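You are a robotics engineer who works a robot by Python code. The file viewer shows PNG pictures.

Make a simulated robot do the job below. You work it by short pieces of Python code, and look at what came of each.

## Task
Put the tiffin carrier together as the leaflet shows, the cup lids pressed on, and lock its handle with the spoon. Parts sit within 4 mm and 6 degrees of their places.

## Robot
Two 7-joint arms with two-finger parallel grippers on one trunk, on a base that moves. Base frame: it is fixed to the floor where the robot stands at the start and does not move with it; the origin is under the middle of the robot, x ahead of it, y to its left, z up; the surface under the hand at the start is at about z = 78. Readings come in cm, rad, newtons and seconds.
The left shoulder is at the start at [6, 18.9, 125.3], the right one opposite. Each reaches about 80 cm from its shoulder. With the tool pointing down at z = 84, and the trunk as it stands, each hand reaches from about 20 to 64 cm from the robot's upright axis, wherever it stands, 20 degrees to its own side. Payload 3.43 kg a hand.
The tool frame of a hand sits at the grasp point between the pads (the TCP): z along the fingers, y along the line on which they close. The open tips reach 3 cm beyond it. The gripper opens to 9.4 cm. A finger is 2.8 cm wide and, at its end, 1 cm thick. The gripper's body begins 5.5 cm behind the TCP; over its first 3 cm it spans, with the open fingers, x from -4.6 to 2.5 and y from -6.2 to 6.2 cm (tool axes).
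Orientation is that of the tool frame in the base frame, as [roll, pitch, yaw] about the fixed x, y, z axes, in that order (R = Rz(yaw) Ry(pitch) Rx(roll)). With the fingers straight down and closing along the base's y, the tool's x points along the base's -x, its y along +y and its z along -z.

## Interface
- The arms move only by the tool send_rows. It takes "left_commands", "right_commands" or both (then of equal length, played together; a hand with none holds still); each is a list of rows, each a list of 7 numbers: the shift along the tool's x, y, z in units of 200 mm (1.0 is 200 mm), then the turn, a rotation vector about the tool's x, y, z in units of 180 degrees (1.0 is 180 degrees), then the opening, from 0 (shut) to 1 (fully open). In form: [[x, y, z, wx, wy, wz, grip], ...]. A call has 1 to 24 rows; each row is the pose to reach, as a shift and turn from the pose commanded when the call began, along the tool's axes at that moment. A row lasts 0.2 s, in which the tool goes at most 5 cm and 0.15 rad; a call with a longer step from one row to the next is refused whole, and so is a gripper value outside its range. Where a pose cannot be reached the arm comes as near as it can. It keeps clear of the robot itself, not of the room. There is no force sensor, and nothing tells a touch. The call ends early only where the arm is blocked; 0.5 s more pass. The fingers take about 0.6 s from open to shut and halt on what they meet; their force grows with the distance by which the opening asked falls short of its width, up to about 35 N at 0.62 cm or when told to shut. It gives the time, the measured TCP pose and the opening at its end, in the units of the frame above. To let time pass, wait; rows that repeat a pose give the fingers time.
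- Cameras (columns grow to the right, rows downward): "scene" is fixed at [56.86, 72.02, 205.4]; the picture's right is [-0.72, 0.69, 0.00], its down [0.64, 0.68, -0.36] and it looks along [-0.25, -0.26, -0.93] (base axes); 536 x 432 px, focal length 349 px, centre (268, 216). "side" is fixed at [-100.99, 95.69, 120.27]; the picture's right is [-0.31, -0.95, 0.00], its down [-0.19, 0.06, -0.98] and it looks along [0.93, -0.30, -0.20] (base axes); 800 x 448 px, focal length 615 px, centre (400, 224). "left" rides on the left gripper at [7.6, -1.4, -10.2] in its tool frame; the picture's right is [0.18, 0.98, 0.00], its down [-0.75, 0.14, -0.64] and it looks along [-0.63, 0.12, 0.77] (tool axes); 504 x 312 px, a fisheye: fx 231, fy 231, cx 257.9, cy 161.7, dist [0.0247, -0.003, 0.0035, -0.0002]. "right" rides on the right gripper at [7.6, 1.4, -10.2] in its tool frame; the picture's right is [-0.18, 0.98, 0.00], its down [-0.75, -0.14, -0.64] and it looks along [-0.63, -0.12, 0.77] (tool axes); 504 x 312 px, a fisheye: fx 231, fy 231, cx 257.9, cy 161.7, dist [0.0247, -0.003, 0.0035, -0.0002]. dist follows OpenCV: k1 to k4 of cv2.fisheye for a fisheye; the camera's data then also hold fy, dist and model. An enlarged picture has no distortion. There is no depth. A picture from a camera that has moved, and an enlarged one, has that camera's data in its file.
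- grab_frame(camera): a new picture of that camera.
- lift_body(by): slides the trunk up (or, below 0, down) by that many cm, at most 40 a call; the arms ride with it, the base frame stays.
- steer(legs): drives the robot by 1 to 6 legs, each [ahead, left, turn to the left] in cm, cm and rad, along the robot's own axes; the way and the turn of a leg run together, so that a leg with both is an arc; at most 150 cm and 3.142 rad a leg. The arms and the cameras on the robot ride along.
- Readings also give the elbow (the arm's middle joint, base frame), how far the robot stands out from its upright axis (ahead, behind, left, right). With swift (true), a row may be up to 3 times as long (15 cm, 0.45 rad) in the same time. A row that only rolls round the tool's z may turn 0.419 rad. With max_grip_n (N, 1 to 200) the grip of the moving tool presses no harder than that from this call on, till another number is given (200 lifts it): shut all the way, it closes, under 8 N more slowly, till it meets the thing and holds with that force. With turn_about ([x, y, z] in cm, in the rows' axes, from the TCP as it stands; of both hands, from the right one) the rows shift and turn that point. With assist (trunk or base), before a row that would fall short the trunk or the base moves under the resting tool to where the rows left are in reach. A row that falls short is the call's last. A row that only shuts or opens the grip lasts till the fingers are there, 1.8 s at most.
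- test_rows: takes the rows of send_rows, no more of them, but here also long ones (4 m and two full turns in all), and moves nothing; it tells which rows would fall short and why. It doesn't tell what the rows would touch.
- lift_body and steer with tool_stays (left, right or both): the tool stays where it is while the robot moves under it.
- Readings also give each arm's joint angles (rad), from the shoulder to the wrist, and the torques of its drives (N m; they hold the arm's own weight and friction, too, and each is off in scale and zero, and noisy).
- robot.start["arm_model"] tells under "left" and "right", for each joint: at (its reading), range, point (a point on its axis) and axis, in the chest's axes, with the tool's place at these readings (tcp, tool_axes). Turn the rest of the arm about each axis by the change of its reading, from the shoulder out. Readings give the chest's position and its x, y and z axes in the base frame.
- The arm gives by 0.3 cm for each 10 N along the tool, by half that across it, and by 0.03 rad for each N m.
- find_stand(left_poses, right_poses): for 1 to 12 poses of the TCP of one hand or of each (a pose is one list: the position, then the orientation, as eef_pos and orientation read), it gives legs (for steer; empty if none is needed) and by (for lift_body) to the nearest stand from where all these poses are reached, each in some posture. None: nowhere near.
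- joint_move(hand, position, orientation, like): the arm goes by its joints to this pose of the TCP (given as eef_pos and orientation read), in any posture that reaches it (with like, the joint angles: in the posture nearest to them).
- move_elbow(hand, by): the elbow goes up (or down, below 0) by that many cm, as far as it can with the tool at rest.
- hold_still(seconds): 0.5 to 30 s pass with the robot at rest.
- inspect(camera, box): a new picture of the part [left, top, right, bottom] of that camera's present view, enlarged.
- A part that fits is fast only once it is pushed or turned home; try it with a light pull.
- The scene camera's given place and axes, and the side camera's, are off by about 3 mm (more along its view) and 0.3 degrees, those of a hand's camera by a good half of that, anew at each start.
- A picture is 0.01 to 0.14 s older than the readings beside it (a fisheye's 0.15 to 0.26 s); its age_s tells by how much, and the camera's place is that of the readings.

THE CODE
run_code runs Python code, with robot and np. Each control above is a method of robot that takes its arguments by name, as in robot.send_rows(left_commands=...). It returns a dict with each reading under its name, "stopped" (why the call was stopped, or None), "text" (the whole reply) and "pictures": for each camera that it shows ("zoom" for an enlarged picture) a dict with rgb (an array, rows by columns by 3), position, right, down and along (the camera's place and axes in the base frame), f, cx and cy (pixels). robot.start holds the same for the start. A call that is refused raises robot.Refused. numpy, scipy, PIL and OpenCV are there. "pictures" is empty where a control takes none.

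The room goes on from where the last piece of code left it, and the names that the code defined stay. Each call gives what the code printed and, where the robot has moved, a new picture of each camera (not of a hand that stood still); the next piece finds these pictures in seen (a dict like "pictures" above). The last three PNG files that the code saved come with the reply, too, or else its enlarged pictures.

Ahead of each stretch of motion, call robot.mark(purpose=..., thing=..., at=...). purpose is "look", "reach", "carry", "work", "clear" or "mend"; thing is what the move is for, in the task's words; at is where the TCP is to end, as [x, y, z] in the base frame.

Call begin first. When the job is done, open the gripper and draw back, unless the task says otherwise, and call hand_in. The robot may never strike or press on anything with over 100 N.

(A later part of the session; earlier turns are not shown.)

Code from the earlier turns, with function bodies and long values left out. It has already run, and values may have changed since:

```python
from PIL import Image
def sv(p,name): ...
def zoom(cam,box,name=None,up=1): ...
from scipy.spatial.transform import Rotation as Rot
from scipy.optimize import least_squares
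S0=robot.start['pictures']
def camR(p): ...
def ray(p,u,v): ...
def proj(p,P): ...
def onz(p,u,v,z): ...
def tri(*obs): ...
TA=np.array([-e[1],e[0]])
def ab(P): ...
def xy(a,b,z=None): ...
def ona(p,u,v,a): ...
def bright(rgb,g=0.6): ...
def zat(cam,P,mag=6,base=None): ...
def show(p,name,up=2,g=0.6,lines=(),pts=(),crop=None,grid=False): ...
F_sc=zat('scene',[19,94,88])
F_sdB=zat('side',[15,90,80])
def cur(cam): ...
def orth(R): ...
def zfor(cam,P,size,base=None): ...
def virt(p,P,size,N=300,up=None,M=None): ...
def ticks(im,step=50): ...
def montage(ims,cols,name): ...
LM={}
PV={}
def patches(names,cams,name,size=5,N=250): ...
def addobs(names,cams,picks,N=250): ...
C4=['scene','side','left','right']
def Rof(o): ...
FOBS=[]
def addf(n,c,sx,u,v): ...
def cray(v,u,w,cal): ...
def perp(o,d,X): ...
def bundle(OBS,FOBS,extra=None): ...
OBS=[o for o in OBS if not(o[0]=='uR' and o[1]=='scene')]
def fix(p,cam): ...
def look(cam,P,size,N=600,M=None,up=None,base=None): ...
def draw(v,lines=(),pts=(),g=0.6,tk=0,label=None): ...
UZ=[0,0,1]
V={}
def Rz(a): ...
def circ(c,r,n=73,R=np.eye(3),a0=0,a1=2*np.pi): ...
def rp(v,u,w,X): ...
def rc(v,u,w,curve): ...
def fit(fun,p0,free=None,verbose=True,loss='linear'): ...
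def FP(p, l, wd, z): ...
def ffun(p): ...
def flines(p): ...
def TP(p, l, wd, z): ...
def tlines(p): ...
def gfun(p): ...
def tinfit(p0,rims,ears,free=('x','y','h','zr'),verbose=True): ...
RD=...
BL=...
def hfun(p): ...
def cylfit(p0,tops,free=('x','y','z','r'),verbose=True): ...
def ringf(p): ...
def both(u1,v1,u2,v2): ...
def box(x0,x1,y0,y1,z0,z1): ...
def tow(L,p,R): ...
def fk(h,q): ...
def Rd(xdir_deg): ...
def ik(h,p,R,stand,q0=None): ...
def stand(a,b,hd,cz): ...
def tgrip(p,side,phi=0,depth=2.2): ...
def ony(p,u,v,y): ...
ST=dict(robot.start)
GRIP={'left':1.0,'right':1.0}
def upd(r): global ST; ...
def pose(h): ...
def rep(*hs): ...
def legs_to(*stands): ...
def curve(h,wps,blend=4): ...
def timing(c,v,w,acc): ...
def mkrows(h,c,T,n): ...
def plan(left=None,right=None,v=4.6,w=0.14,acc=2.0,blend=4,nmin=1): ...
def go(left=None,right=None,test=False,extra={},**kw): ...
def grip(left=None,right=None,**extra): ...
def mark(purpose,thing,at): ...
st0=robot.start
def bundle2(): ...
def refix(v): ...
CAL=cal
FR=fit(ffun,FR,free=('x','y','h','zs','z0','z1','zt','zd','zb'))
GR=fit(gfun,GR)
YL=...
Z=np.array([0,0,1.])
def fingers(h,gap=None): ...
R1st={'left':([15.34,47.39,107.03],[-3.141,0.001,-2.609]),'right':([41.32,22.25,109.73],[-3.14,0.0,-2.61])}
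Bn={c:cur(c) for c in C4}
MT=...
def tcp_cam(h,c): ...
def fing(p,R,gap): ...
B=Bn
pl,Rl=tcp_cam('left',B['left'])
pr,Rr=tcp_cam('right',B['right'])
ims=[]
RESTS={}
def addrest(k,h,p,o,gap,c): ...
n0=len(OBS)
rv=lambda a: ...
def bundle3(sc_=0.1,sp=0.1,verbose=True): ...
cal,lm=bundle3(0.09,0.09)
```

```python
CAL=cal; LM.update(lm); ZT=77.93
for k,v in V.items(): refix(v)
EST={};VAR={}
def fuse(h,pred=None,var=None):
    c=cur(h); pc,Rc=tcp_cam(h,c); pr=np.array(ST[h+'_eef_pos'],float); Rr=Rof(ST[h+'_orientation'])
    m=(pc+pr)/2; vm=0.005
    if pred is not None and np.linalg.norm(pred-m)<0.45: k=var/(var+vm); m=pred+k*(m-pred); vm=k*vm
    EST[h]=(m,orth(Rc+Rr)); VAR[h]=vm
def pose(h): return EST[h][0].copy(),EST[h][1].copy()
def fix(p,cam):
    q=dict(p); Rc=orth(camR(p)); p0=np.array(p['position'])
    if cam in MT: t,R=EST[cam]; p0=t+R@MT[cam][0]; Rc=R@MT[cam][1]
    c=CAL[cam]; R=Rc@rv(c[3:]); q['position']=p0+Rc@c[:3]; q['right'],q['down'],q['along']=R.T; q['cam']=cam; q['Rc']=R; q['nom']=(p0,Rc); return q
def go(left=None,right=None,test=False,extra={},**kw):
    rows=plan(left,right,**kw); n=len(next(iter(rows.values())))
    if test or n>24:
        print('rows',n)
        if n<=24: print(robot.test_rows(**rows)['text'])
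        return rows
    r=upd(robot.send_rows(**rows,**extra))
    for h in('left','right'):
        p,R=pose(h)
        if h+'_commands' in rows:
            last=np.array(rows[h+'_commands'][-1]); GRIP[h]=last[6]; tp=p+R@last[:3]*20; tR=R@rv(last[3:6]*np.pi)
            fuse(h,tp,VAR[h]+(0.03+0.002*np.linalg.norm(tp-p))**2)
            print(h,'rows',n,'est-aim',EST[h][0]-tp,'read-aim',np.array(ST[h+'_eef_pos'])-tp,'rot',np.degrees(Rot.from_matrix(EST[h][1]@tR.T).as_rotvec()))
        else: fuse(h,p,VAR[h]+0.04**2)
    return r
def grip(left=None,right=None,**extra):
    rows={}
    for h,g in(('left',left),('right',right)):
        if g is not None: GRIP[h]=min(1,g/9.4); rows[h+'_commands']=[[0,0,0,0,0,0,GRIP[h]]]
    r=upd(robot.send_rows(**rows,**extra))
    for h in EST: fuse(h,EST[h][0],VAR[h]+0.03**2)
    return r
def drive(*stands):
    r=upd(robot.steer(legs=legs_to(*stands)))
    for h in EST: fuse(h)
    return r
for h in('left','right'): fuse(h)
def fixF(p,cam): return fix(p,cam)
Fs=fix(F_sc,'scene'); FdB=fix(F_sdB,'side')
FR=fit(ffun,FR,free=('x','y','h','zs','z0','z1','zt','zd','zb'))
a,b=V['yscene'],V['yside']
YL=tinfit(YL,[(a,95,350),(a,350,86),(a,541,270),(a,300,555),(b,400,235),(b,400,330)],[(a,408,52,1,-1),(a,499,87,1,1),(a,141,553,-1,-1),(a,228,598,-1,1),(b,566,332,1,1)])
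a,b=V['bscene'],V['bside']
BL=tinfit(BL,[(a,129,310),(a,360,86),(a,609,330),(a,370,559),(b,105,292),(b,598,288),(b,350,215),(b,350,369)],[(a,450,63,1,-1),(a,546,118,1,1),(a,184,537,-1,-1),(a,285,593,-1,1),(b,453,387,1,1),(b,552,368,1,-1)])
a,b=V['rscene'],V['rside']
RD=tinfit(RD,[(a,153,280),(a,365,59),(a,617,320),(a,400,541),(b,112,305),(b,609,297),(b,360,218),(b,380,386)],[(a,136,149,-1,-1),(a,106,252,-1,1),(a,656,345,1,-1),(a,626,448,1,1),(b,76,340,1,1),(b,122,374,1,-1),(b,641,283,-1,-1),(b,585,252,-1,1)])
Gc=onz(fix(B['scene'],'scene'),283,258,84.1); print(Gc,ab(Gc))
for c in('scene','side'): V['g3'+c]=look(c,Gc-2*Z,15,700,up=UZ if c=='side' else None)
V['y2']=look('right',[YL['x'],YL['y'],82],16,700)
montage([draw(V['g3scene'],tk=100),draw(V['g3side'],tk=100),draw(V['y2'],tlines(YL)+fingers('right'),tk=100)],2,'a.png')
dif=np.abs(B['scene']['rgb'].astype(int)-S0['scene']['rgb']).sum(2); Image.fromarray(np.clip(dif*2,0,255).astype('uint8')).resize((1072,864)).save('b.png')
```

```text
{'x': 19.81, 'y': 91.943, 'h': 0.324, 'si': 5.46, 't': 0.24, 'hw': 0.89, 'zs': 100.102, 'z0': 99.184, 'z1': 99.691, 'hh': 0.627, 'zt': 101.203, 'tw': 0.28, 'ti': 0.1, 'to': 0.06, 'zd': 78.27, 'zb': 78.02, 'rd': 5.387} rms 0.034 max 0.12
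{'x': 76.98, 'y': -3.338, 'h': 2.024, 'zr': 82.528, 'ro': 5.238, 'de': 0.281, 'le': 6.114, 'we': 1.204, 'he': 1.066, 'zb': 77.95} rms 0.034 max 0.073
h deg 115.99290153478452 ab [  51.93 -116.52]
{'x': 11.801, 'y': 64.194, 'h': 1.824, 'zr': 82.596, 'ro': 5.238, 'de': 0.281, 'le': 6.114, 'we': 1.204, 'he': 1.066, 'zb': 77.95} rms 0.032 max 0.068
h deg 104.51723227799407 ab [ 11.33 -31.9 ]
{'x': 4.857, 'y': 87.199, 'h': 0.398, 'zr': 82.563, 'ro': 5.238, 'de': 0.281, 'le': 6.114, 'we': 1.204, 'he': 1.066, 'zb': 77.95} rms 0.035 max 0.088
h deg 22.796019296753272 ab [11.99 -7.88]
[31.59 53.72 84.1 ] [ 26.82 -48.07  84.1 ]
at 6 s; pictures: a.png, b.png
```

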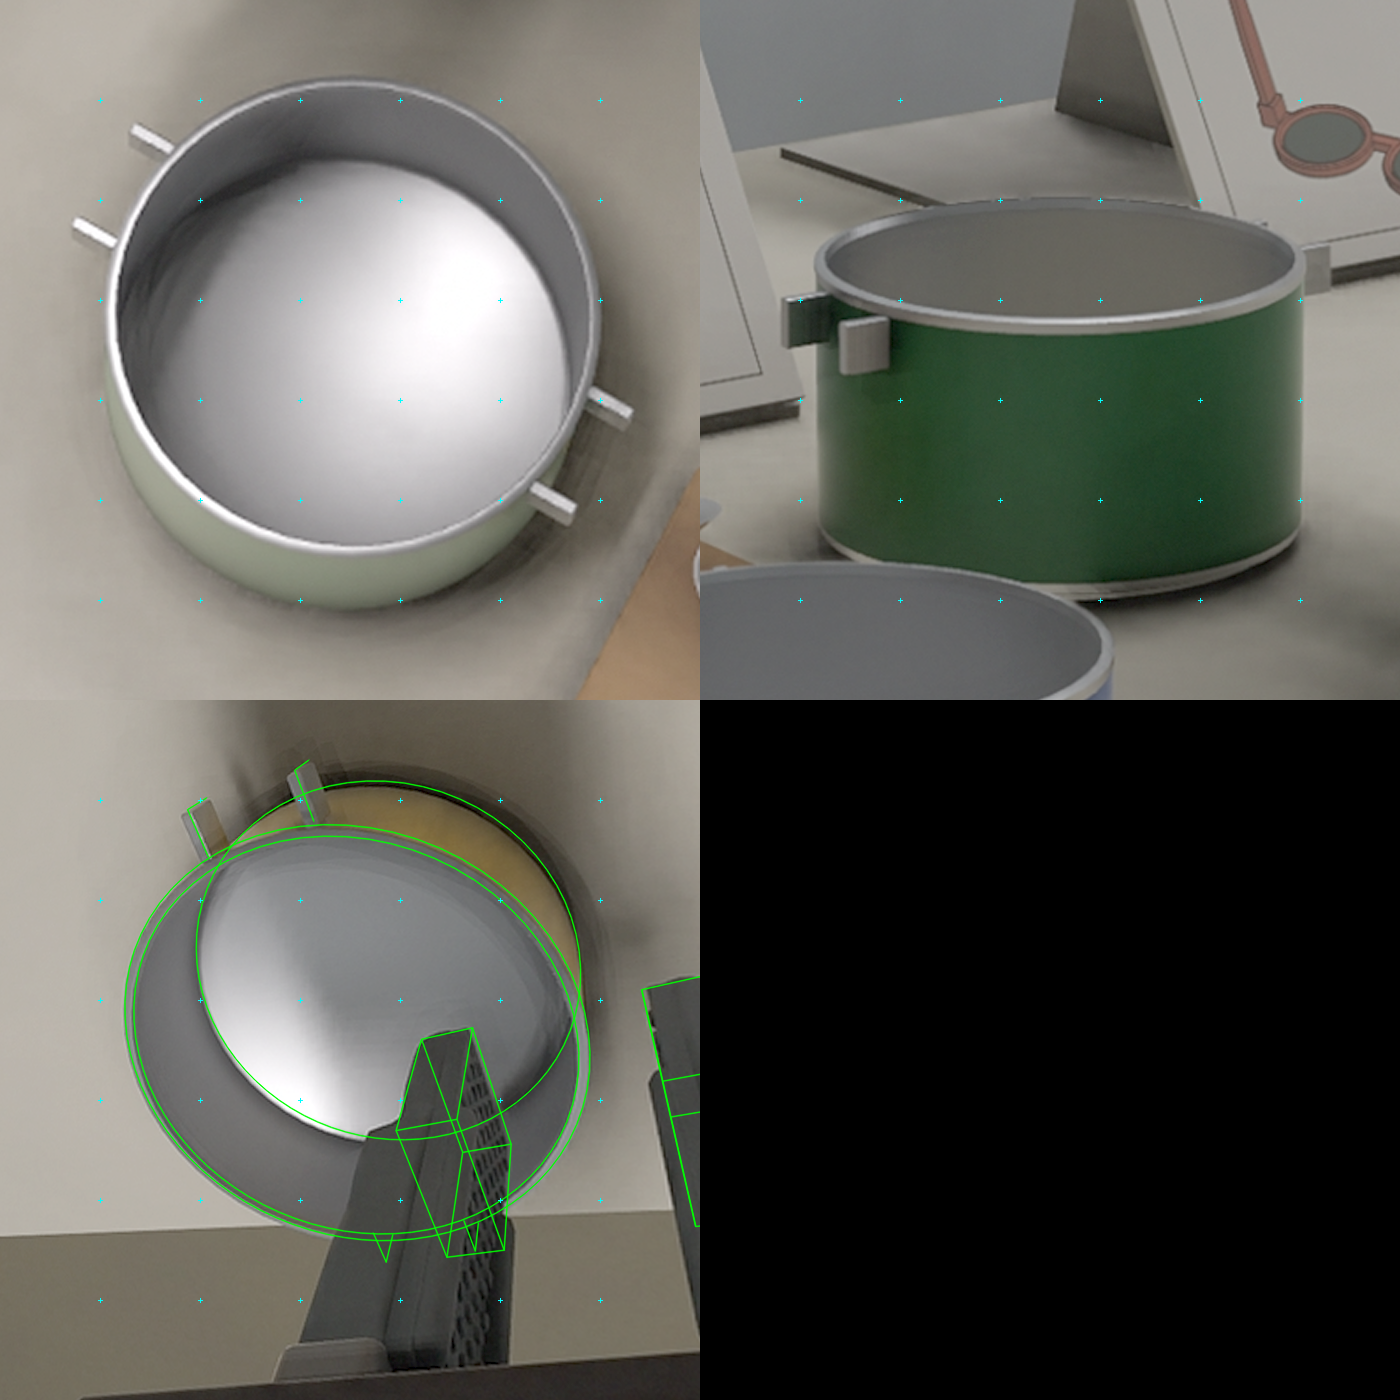

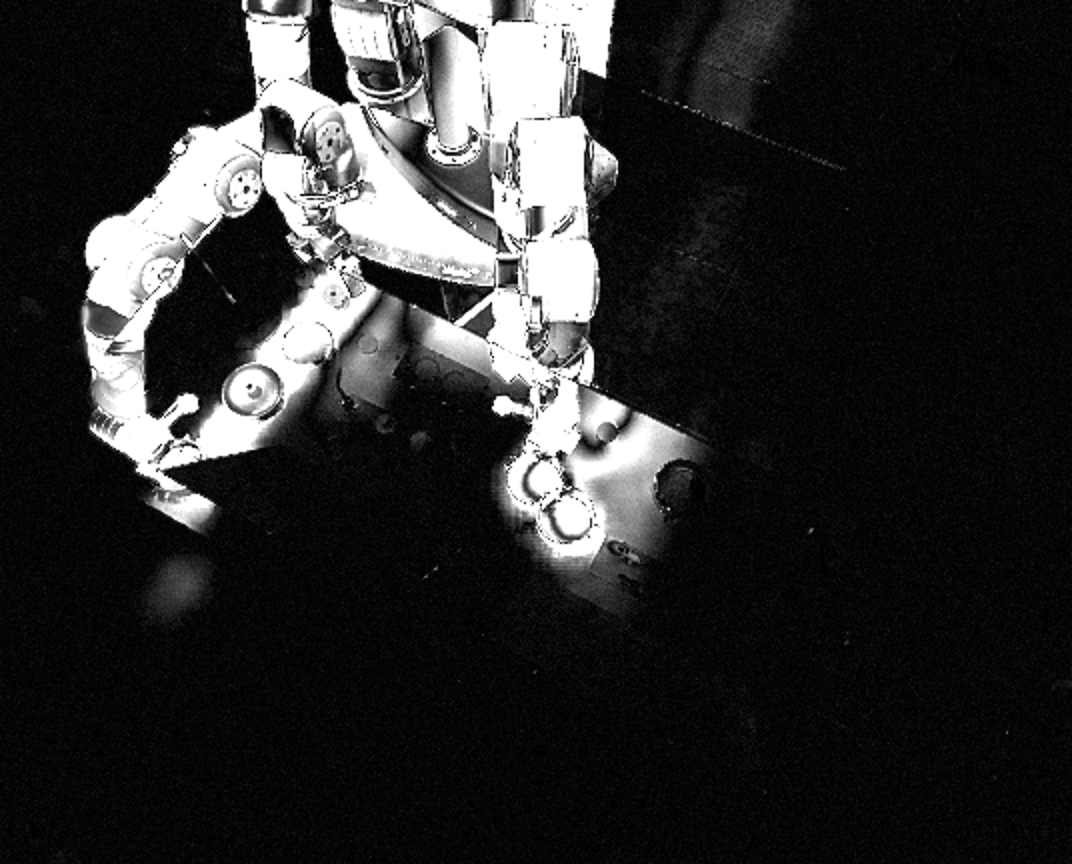

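```python
ZT=78.0
a,b=V['g3scene'],V['g3side']
GR=tinfit(dict(GR,x=31.5,y=53.7,ro=5.238,le=6.114,de=0.281,zb=78),[(a,105,315),(a,352,74),(a,601,315),(a,352,558),(b,113,267),(b,604,259),(b,360,197),(b,360,327)],[(a,134,128,-1,-1),(a,75,222,-1,1),(a,630,413,1,-1),(a,573,508,1,1),(b,84,299,1,1),(b,143,323,1,-1),(b,629,245,-1,-1)])
PY=tgrip(YL,1); RY=Rd(np.degrees(YL['h'])+90); PG=tgrip(GR,-1); RGn=Rd(np.degrees(GR['h'])-90)
mark('reach','green tin',PG)
r=go(left=[(PG+3.5*Z,RGn,3.0)]); rep()
V['g2']=look('left',[GR['x'],GR['y'],83],16,700); v=look('scene',[GR['x'],GR['y'],83],16,700)
montage([draw(V['g2'],tlines(GR)+fingers('left'),tk=100),draw(v,tlines(GR)+fingers('left'),tk=100)],2,'a.png')
```

```text
{'x': 31.419, 'y': 53.533, 'h': 0.268, 'zr': 84.157, 'ro': 5.238, 'de': 0.281, 'le': 6.114, 'we': 1.205, 'he': 1.058, 'zb': 78.0} rms 0.029 max 0.066
h deg 15.348099785016023 ab [ 26.6  -48.19]
left rows 5 est-aim [ 0.13 -0.03  0.08] read-aim [ 0.3  -0.08  0.1 ] rot [-0.11  0.03  0.1 ]
left pos [26.7  52.17 88.54] ab [ 21.68 -48.    88.54] xdir-TH -92.90 tilt [-0.03 -0.11] gap 3.03 q [0.47 0.65 0.79 1.49 0.01 0.22 0.83] tq [ -0.08 -12.57  -7.47  -2.1   -0.07   0.08  -0.13]
right pos [75.16  1.22 87.26] ab [  51.64 -111.61   87.26] xdir-TH -172.28 tilt [-0.29 -0.03] gap 3.01 q [ 0.3   1.25  0.12  1.17  0.    0.61 -0.23] tq [ -0.27 -23.52  -7.68  -5.29  -0.05   0.17   0.02]
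t 7.5 base ab [ -7.66 -89.92] hd 11.84 chest z 123.33
at 7 s; pictures: scene, left, side, a.png
```

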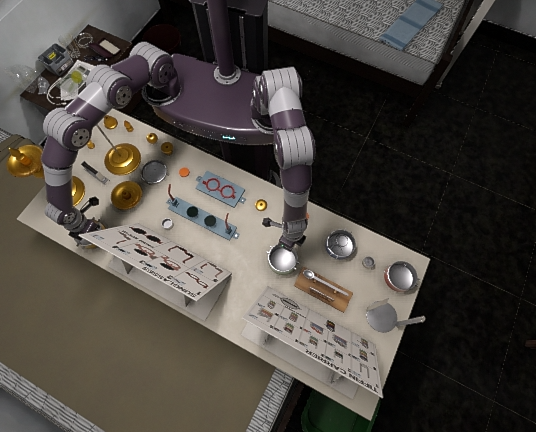

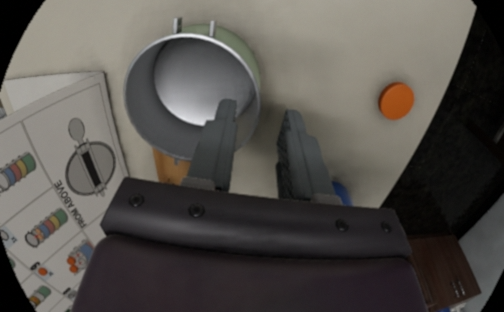

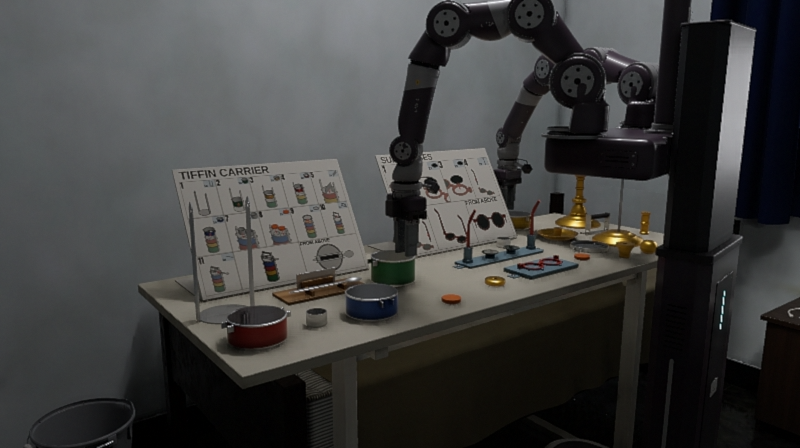

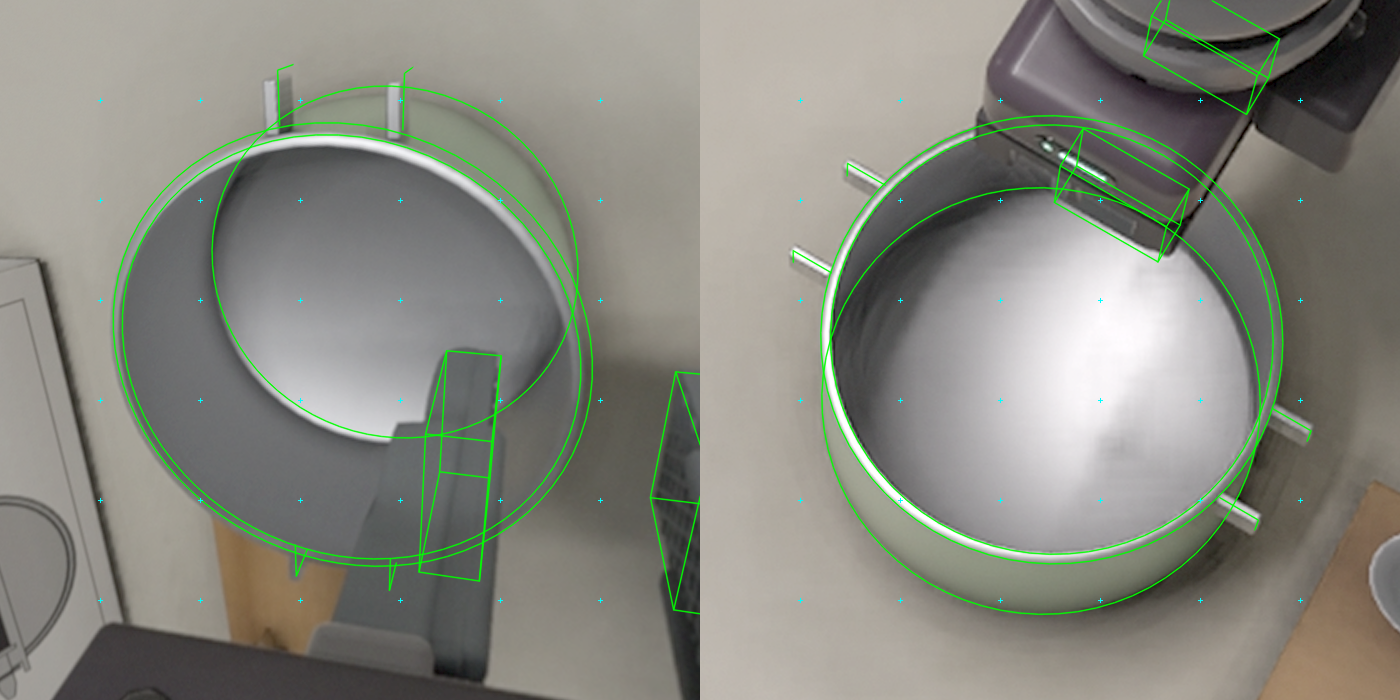

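```python
a=V['g2']
G2=tinfit(GR,[(a,110,325),(a,325,133),(a,586,370),(a,200,511),(a,170,193),(a,500,203)],[(a,270,82,-1,1),(a,394,85,-1,-1),(a,293,578,1,1)])
a=V['y2']
Y2=tinfit(YL,[(a,123,315),(a,330,125),(a,589,355),(a,300,536),(a,500,193),(a,180,182)],[(a,187,114,1,-1),(a,293,73,1,1)],free=('x','y','h'))
PG=tgrip(dict(G2,zr=84.15),-1); RGn=Rd(np.degrees((G2['h']+GR['h'])/2)-90); PY=tgrip(Y2,1); RY=Rd(np.degrees((Y2['h']+YL['h'])/2)+90)
print(PG,PY)
mark('reach','green tin and yellow tin',PG)
r=go(left=[(PG,RGn,2.0)],right=[(PY,RY,2.0)],v=1.5); r=grip(left=0,right=0); rep()
V['g2']=look('left',[GR['x'],GR['y'],83],16,700);V['y2']=look('right',[YL['x'],YL['y'],82],16,700)
montage([draw(V['g2'],tlines(G2)+fingers('left'),tk=100),draw(V['y2'],tlines(Y2)+fingers('right'),tk=100)],2,'a.png')
```

```text
{'x': 31.478, 'y': 53.783, 'h': 0.273, 'zr': 84.147, 'ro': 5.238, 'de': 0.281, 'le': 6.114, 'we': 1.205, 'he': 1.058, 'zb': 78.0} rms 0.038 max 0.081
h deg 15.641374679567992 ab [ 26.73 -47.97]
{'x': 77.097, 'y': -3.384, 'h': 2.018, 'zr': 82.528, 'ro': 5.238, 'de': 0.281, 'le': 6.114, 'we': 1.204, 'he': 1.066, 'zb': 77.95} rms 0.065 max 0.188
h deg 115.6168971264227 ab [  52.03 -116.6 ]
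[26.63 52.43 84.95] [74.92  1.15 83.33]
left rows 4 est-aim [ 0.02  0.03 -0.02] read-aim [ 0.03  0.12 -0.07] rot [-0.   -0.01  0.02]
right rows 4 est-aim [-0.05  0.02  0.04] read-aim [-0.07  0.09  0.12] rot [-0.11 -0.2  -0.01]
left pos [26.67 52.46 84.92] ab [ 21.75 -47.72  84.92] xdir-TH -92.91 tilt [-0.08 -0.02] gap 0.41 q [0.48 0.77 0.79 1.4  0.   0.18 0.83] tq [  0.28 -13.78  -7.19  -1.84   0.07  -0.08  -0.16]
right pos [74.85  1.17 83.39] ab [  51.33 -111.57   83.39] xdir-TH -172.55 tilt [ 0.11 -0.12] gap 0.41 q [ 0.3   1.34  0.13  1.1  -0.01  0.56 -0.22] tq [ -0.06 -24.18  -7.38  -4.85   0.1    0.13  -0.03]
t 9.7 base ab [ -7.66 -89.92] hd 11.84 chest z 123.33
at 10 s; pictures: scene, right, left, side, a.png
```

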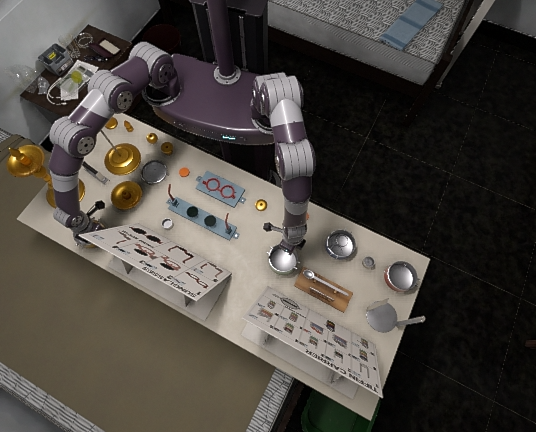

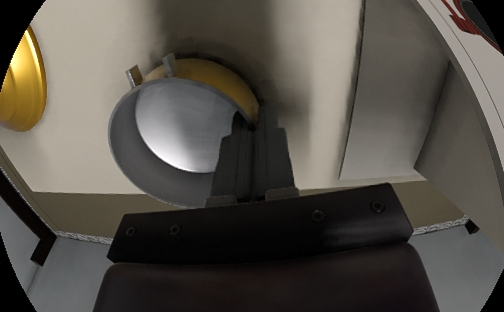

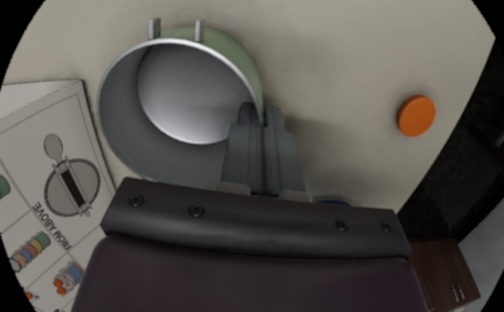

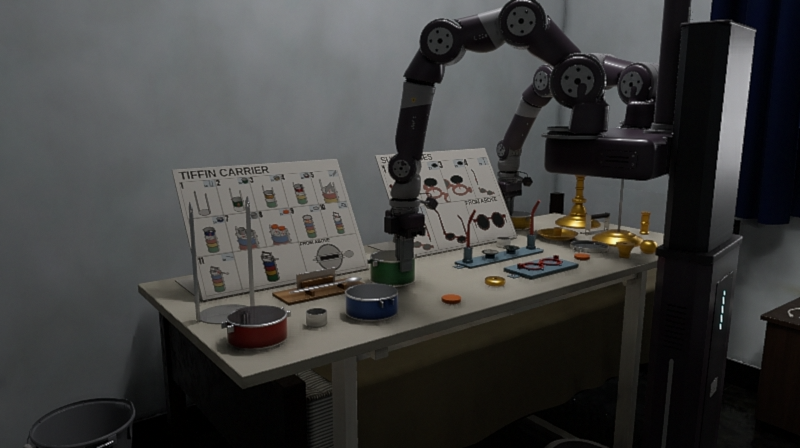

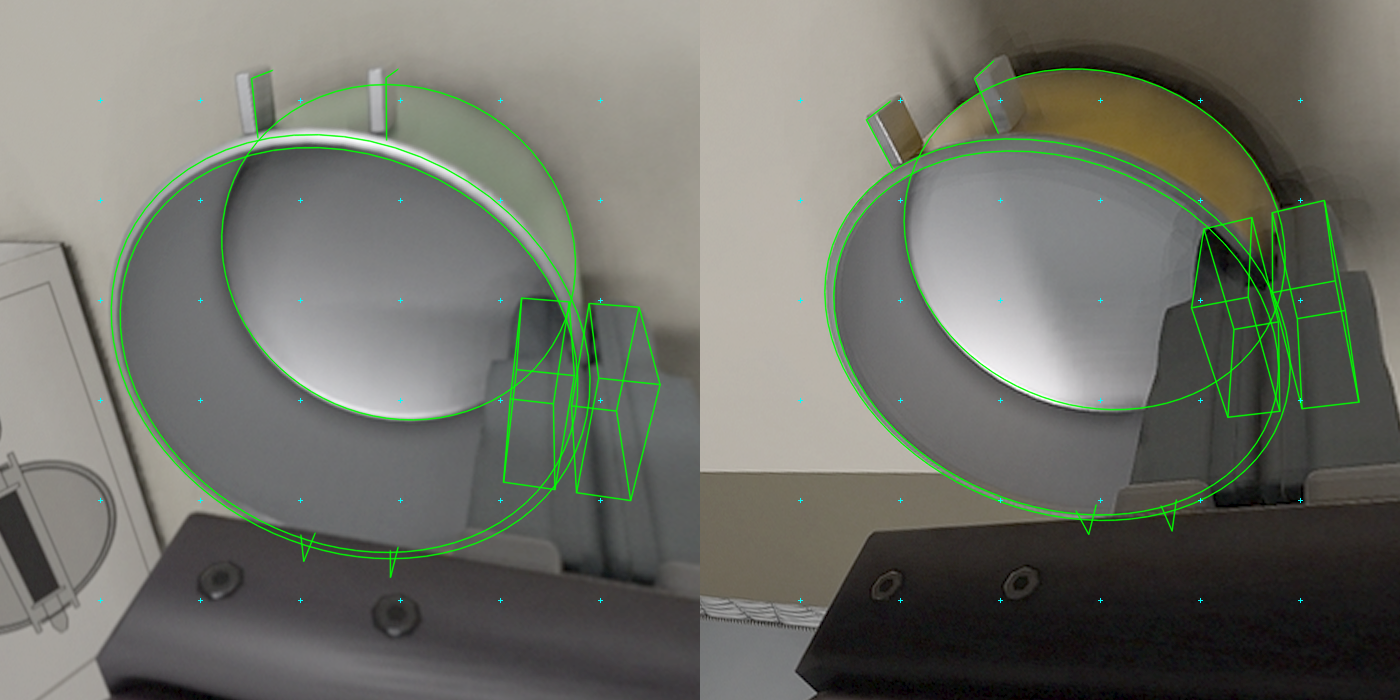

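```python
def rf(x,y,z):
    b=ST['robot x, y, heading']; return np.r_[np.array(b[:2])+Rz(b[2])[:2,:2]@[x,y],z]
def rfR(d): return Rd(np.degrees(ST['robot x, y, heading'][2])+d)
def lift(by):
    r=upd(robot.lift_body(by=by))
    for h in EST: fuse(h)
    return r
mark('carry','green tin and yellow tin',xy(23,-8,110))
r=lift(8); rep()
pl,Rl=pose('left');pr,Rr=pose('right')
wl=[(pl+6*Z,Rl),(rf(39,9,111.5),rfR(-90))]; wr=[(pr+5*Z-np.r_[2*TA,0],Rr),(rf(30,-23,108),rfR(-90))]
r=go(left=wl,right=wr,blend=5); rep()
```

```text
left pos [26.77 52.51 92.82] ab [ 21.87 -47.7   92.82] xdir-TH -92.85 tilt [0.01 0.25] gap 0.41 q [0.48 0.77 0.78 1.42 0.   0.17 0.83] tq [  0.32 -14.43  -7.23  -1.67   0.     0.02  -0.15]
right pos [74.83  1.05 91.36] ab [  51.27 -111.67   91.36] xdir-TH -172.61 tilt [ 0.08 -0.15] gap 0.41 q [ 0.3   1.34  0.12  1.11 -0.    0.56 -0.22] tq [ -0.21 -25.26  -7.45  -4.89  -0.07   0.15  -0.02]
t 11.2 base ab [ -7.66 -89.92] hd 11.84 chest z 131.14
left rows 16 est-aim [-0.08 -0.1   0.14] read-aim [-0.04 -0.13  0.23] rot [-0.07  0.01  0.02]
right rows 16 est-aim [0.01 0.06 0.  ] read-aim [0.05 0.07 0.  ] rot [ 0.14 -0.04  0.05]
left pos [ 41.14  30.43 111.64] ab [ 28.55 -73.18 111.64] xdir-TH -78.14 tilt [-0.01 -0.07] gap 0.41 q [-0.29  0.24  0.63  1.77  0.    0.5   1.86] tq [  0.54 -11.51  -8.3   -3.23   0.08  -0.19  -0.18]
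right pos [ 49.55  -1.59 108.  ] ab [  26.45 -106.22  108.  ] xdir-TH -78.10 tilt [0.04 0.14] gap 0.41 q [ 0.17  0.31  0.46  2.29  0.02  0.08 -1.76] tq [ -0.49 -12.15  -4.88  -2.51  -0.06   0.1    0.06]
t 14.9 base ab [ -7.66 -89.92] hd 11.84 chest z 131.05
at 15 s; pictures: scene, right, left, side
```

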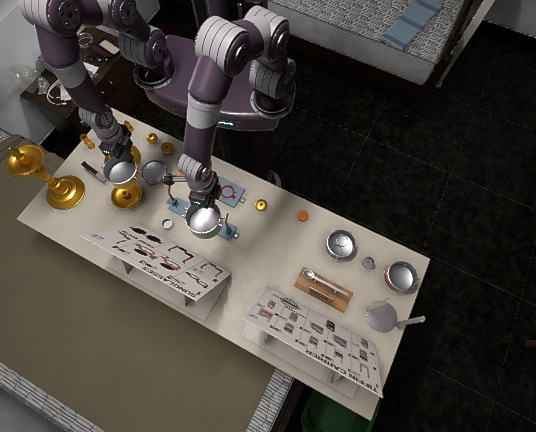

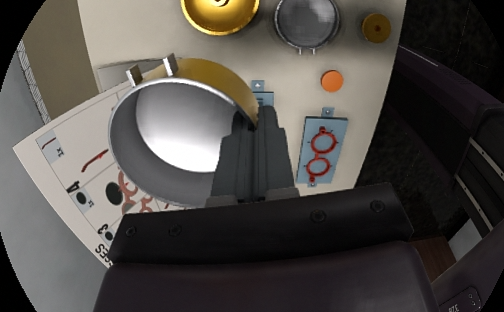

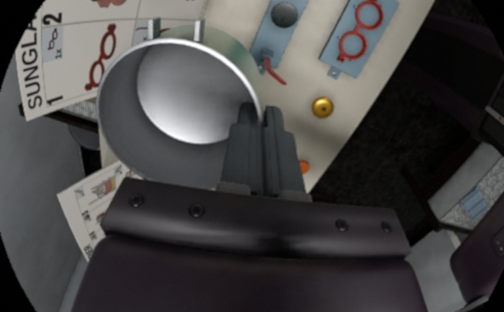

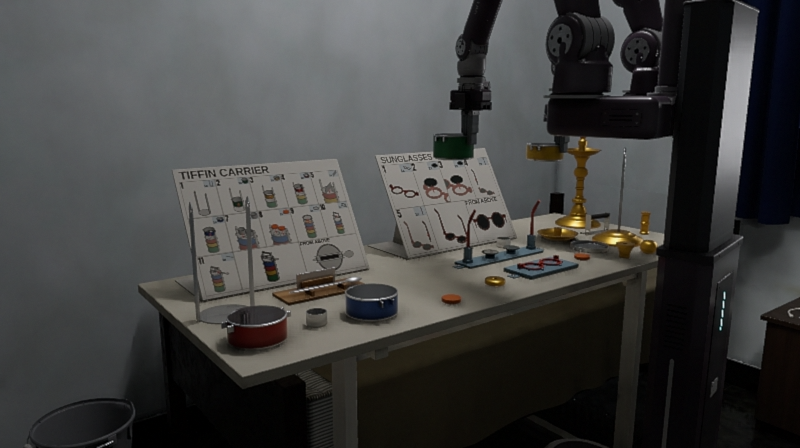

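```python
SF=stand(-21,-11,0,131)
mark('carry','green tin and yellow tin',xy(18,-2,111.5))
r=drive(stand(-22,-60,0,131),SF); rep(); print(ST['stands out'])
```

```text
left pos [  7.89  94.8  111.67] ab [ 17.26  -1.62 111.67] xdir-TH -89.84 tilt [-0.09 -0.15] gap 0.41 q [-0.29  0.24  0.63  1.77  0.    0.5   1.86] tq [  0.18 -11.66  -8.34  -3.17   0.04  -0.16  -0.15]
right pos [  9.67  61.61 108.01] ab [  8.5  -33.68 108.01] xdir-TH -89.94 tilt [0.07 0.03] gap 0.41 q [ 0.17  0.31  0.46  2.29  0.02  0.08 -1.76] tq [ -0.04 -12.75  -4.74  -1.98  -0.07  -0.04  -0.01]
t 20.1 base ab [-21.3  -11.04] hd 0.21 chest z 131.02
[43.9, 26.5, 27.1, 33.4]
at 20 s; pictures: scene, right, left, side
```

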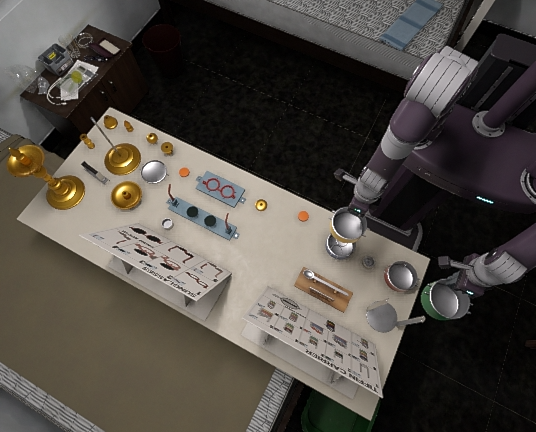

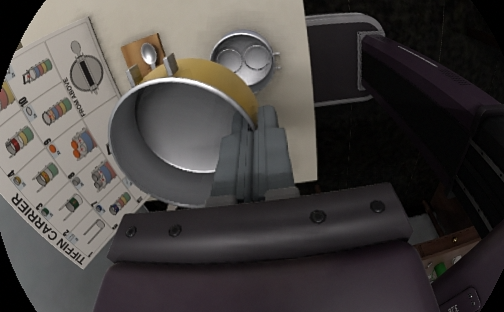

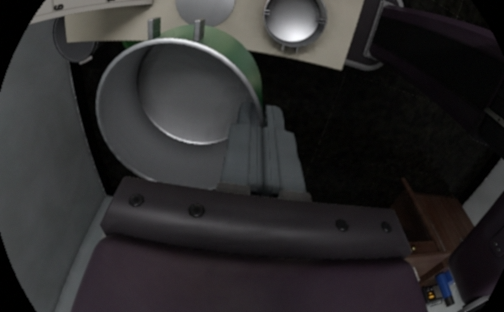

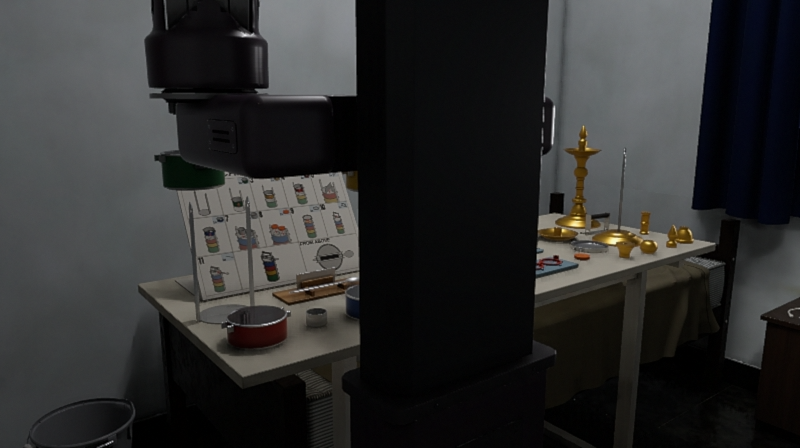

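```python
def tin_local(H,ro=5.238,de=0.28,he=1.06):
    L=[circ([0,0,-0.03],ro,145),circ([0,0,0],ro-0.22,145),circ([0,0,-H+0.3],ro-0.04,145)]
    for s in(-1,1):
        for t in(-1,1): L.append(np.array([[t*1.204,s*5.1,-de],[t*1.204,s*6.114,-de],[t*1.204,s*6.114,-de-he]]))
    return L
def held(h,q):
    """object pose from in-hand parameters: place in tool axes, and a small turn from its nominal turn"""
    p,R=pose(h); return p+R@[q['x'],q['y'],q['z']],R@rv([q['rx'],q['ry'],q['rz']])@NOM[h]
# tin axes (cross, ear line, up) in tool axes when its centre lies at tool -y
N0=np.array([[0,-1,0],[-1,0,0],[0,0,-1.]]); NOM={'left':N0,'right':N0}
IH={'left':dict(x=0,y=-5.03,z=0.8,rx=0,ry=0,rz=0),'right':dict(x=0,y=-5.03,z=0.8,rx=0,ry=0,rz=0)}
HT={'green':6.15,'other':4.55}
ims=[]
for h,H in(('left',6.15),('right',4.55)):
    c,R=held(h,IH[h]); L=tow(tin_local(H),c,R)
    V['ih',h]=look(h,c-0.5*Z,15,700); V['is',h]=look('scene',c-Z,15,700); ims+=[draw(V['ih',h],L,tk=100),draw(V['is',h],L,tk=100)]
montage(ims,2,'a.png')
c,R=held('left',IH['left']); V['id']=look('side',c-5*Z,15,900,M=600,up=UZ); montage([draw(V['id'],tow(tin_local(6.15),c,R)+flines(FR),tk=100,g=0.45)],1,'b.png')
```

```text
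at 20 s; pictures: a.png, b.png
```

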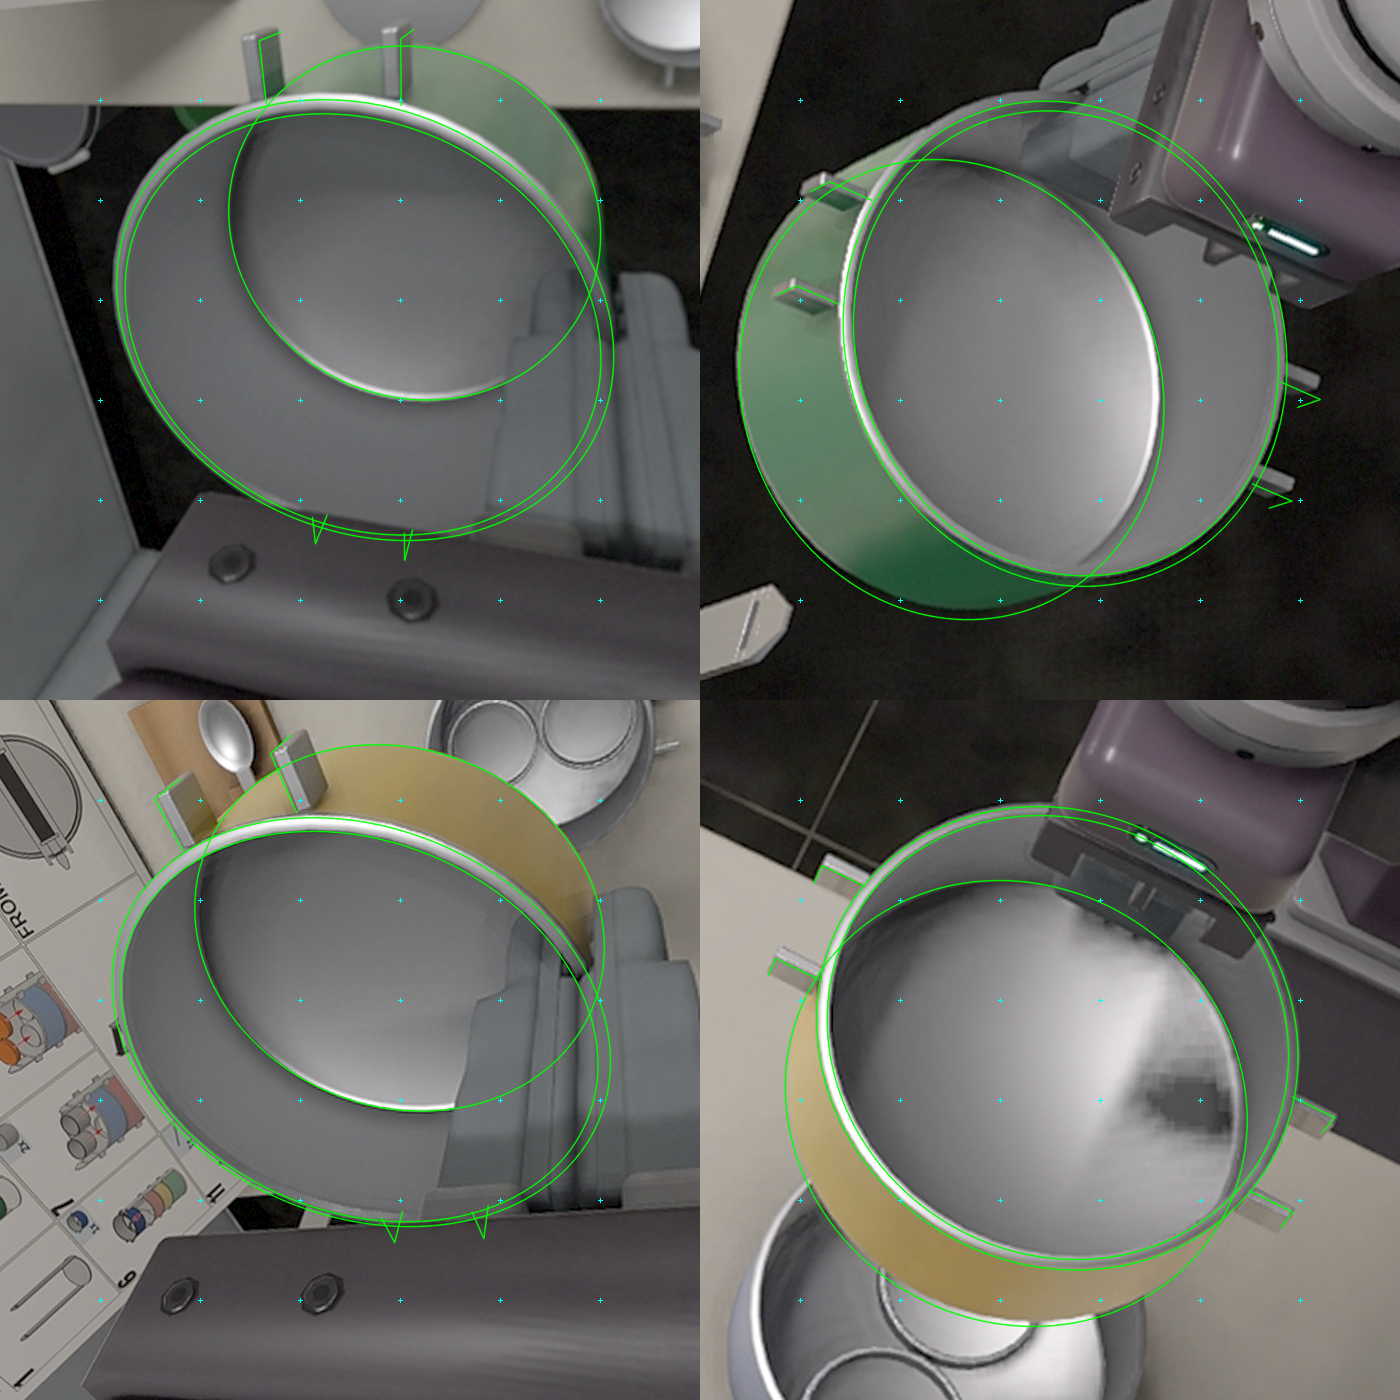

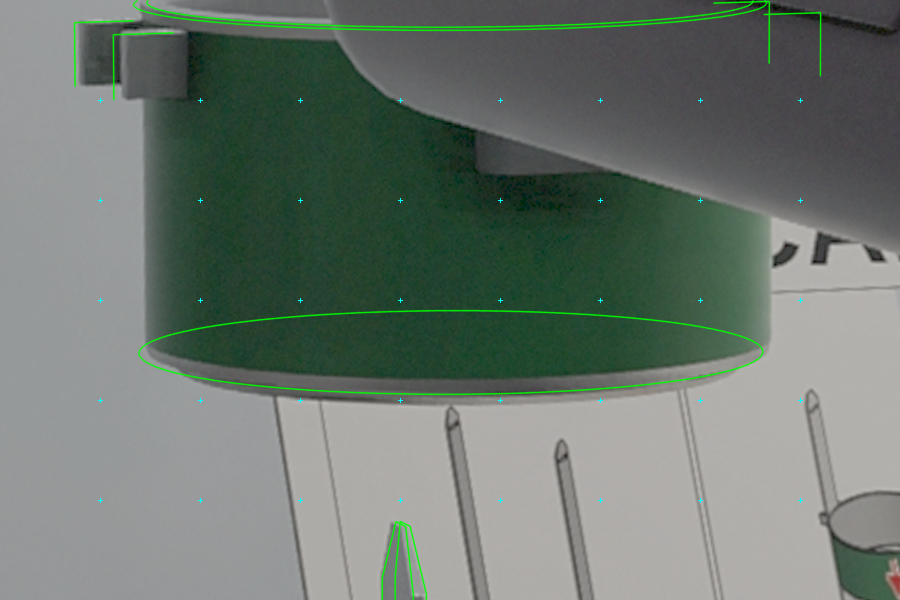

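```python
def sil(v,u,w,c,R,r):
    """distance of a pixel's ray from a cylinder's axis, less its radius"""
    o,d=ray(v,u+.5,w+.5); n=np.cross(d,R[:,2]); n/=np.linalg.norm(n); return abs((c-o)@n)-r
def ihfit(h,H,obs,ro=5.238,de=0.28,tilt=0.012,dsig=0.1):
    def f(q):
        c,R=held(h,q); r=[]
        for kind,v,u,w,*a in obs:
            cc=c if v['cam']==h else c+[q['dx'],q['dy'],q['dz']]
            if kind=='rim': r.append(rc(v,u,w,circ(cc+R@[0,0,-0.05],ro,145,R)))
            if kind=='bot': r.append(0.7*rc(v,u,w,circ(cc+R@[0,0,-H+0.33],ro-0.04,145,R)))
            if kind=='ear': r.append(rp(v,u,w,cc+R@[a[1]*1.204,a[0]*6.114,-de]))
            if kind=='sil': r.append(sil(v,u,w,cc,R,ro-0.04))
        return r+[0.03*q[k]/dsig for k in('dx','dy','dz')]+[0.03*q[k]/tilt for k in('rx','ry')]
    q=fit(f,dict(dict(dx=0,dy=0,dz=0),**IH[h])); print('turn deg',np.degrees([q['rx'],q['ry'],q['rz']])); return q
a,b,c=V['ih','left'],V['is','left'],V['id']
IH['left']=ihfit('left',6.15,[('rim',a,113,285),('rim',a,320,94),('rim',a,500,155),('rim',a,202,450),('ear',a,247,35,-1,1),('ear',a,390,28,-1,-1),('bot',a,603,230),('bot',a,440,47),
 ('rim',b,138,300),('rim',b,340,90),('rim',b,584,355),('rim',b,380,576),('ear',b,126,175,-1,-1),('ear',b,93,282,-1,1),('ear',b,619,380,1,-1),('ear',b,594,484,1,1),('bot',b,38,370),('bot',b,265,610),
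 ('sil',c,144,150),('sil',c,146,320),('sil',c,771,300),('ear',c,78,21,1,1),('ear',c,122,30,1,-1),('bot',c,455,392)])
a,b=V['ih','right'],V['is','right']
IH['right']=ihfit('right',4.55,[('rim',a,113,280),('rim',a,310,113),('rim',a,500,184),('rim',a,230,466),('ear',a,161,93,-1,1),('ear',a,278,48,-1,-1),('bot',a,375,44),('bot',a,550,118),
 ('rim',b,118,315),('rim',b,335,101),('rim',b,598,355),('rim',b,380,568),('ear',b,125,158,-1,-1),('ear',b,78,250,-1,1),('ear',b,635,417,1,-1),('ear',b,594,511,1,1),('bot',b,86,385),('bot',b,330,625)])
ims=[]
for h,H in(('left',6.15),('right',4.55)):
    q=IH[h]; c,R=held(h,q); ims+=[draw(V['ih',h],tow(tin_local(H),c,R)),draw(V['is',h],tow(tin_local(H),c+[q['dx'],q['dy'],q['dz']],R))]
montage(ims,2,'a.png')
v=look('left',[FR['x'],FR['y'],78.3],16,700); v2=look('scene',[FR['x'],FR['y'],90],22,700); montage([draw(v,flines(FR),tk=100),draw(v2,flines(FR))],2,'b.png'); V['fl']=v
```

```text
{'dx': -0.235, 'dy': -0.071, 'dz': 0.057, 'x': 0.098, 'y': -5.086, 'z': 0.843, 'rx': -0.011, 'ry': -0.004, 'rz': -0.024} rms 0.036 max 0.103
turn deg [-0.61 -0.23 -1.36]
{'dx': -0.107, 'dy': -0.027, 'dz': 0.119, 'x': 0.016, 'y': -5.074, 'z': 0.878, 'rx': -0.014, 'ry': -0.006, 'rz': 0.018} rms 0.028 max 0.089
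turn deg [-0.81 -0.36  1.04]
at 20 s; pictures: a.png, b.png
```

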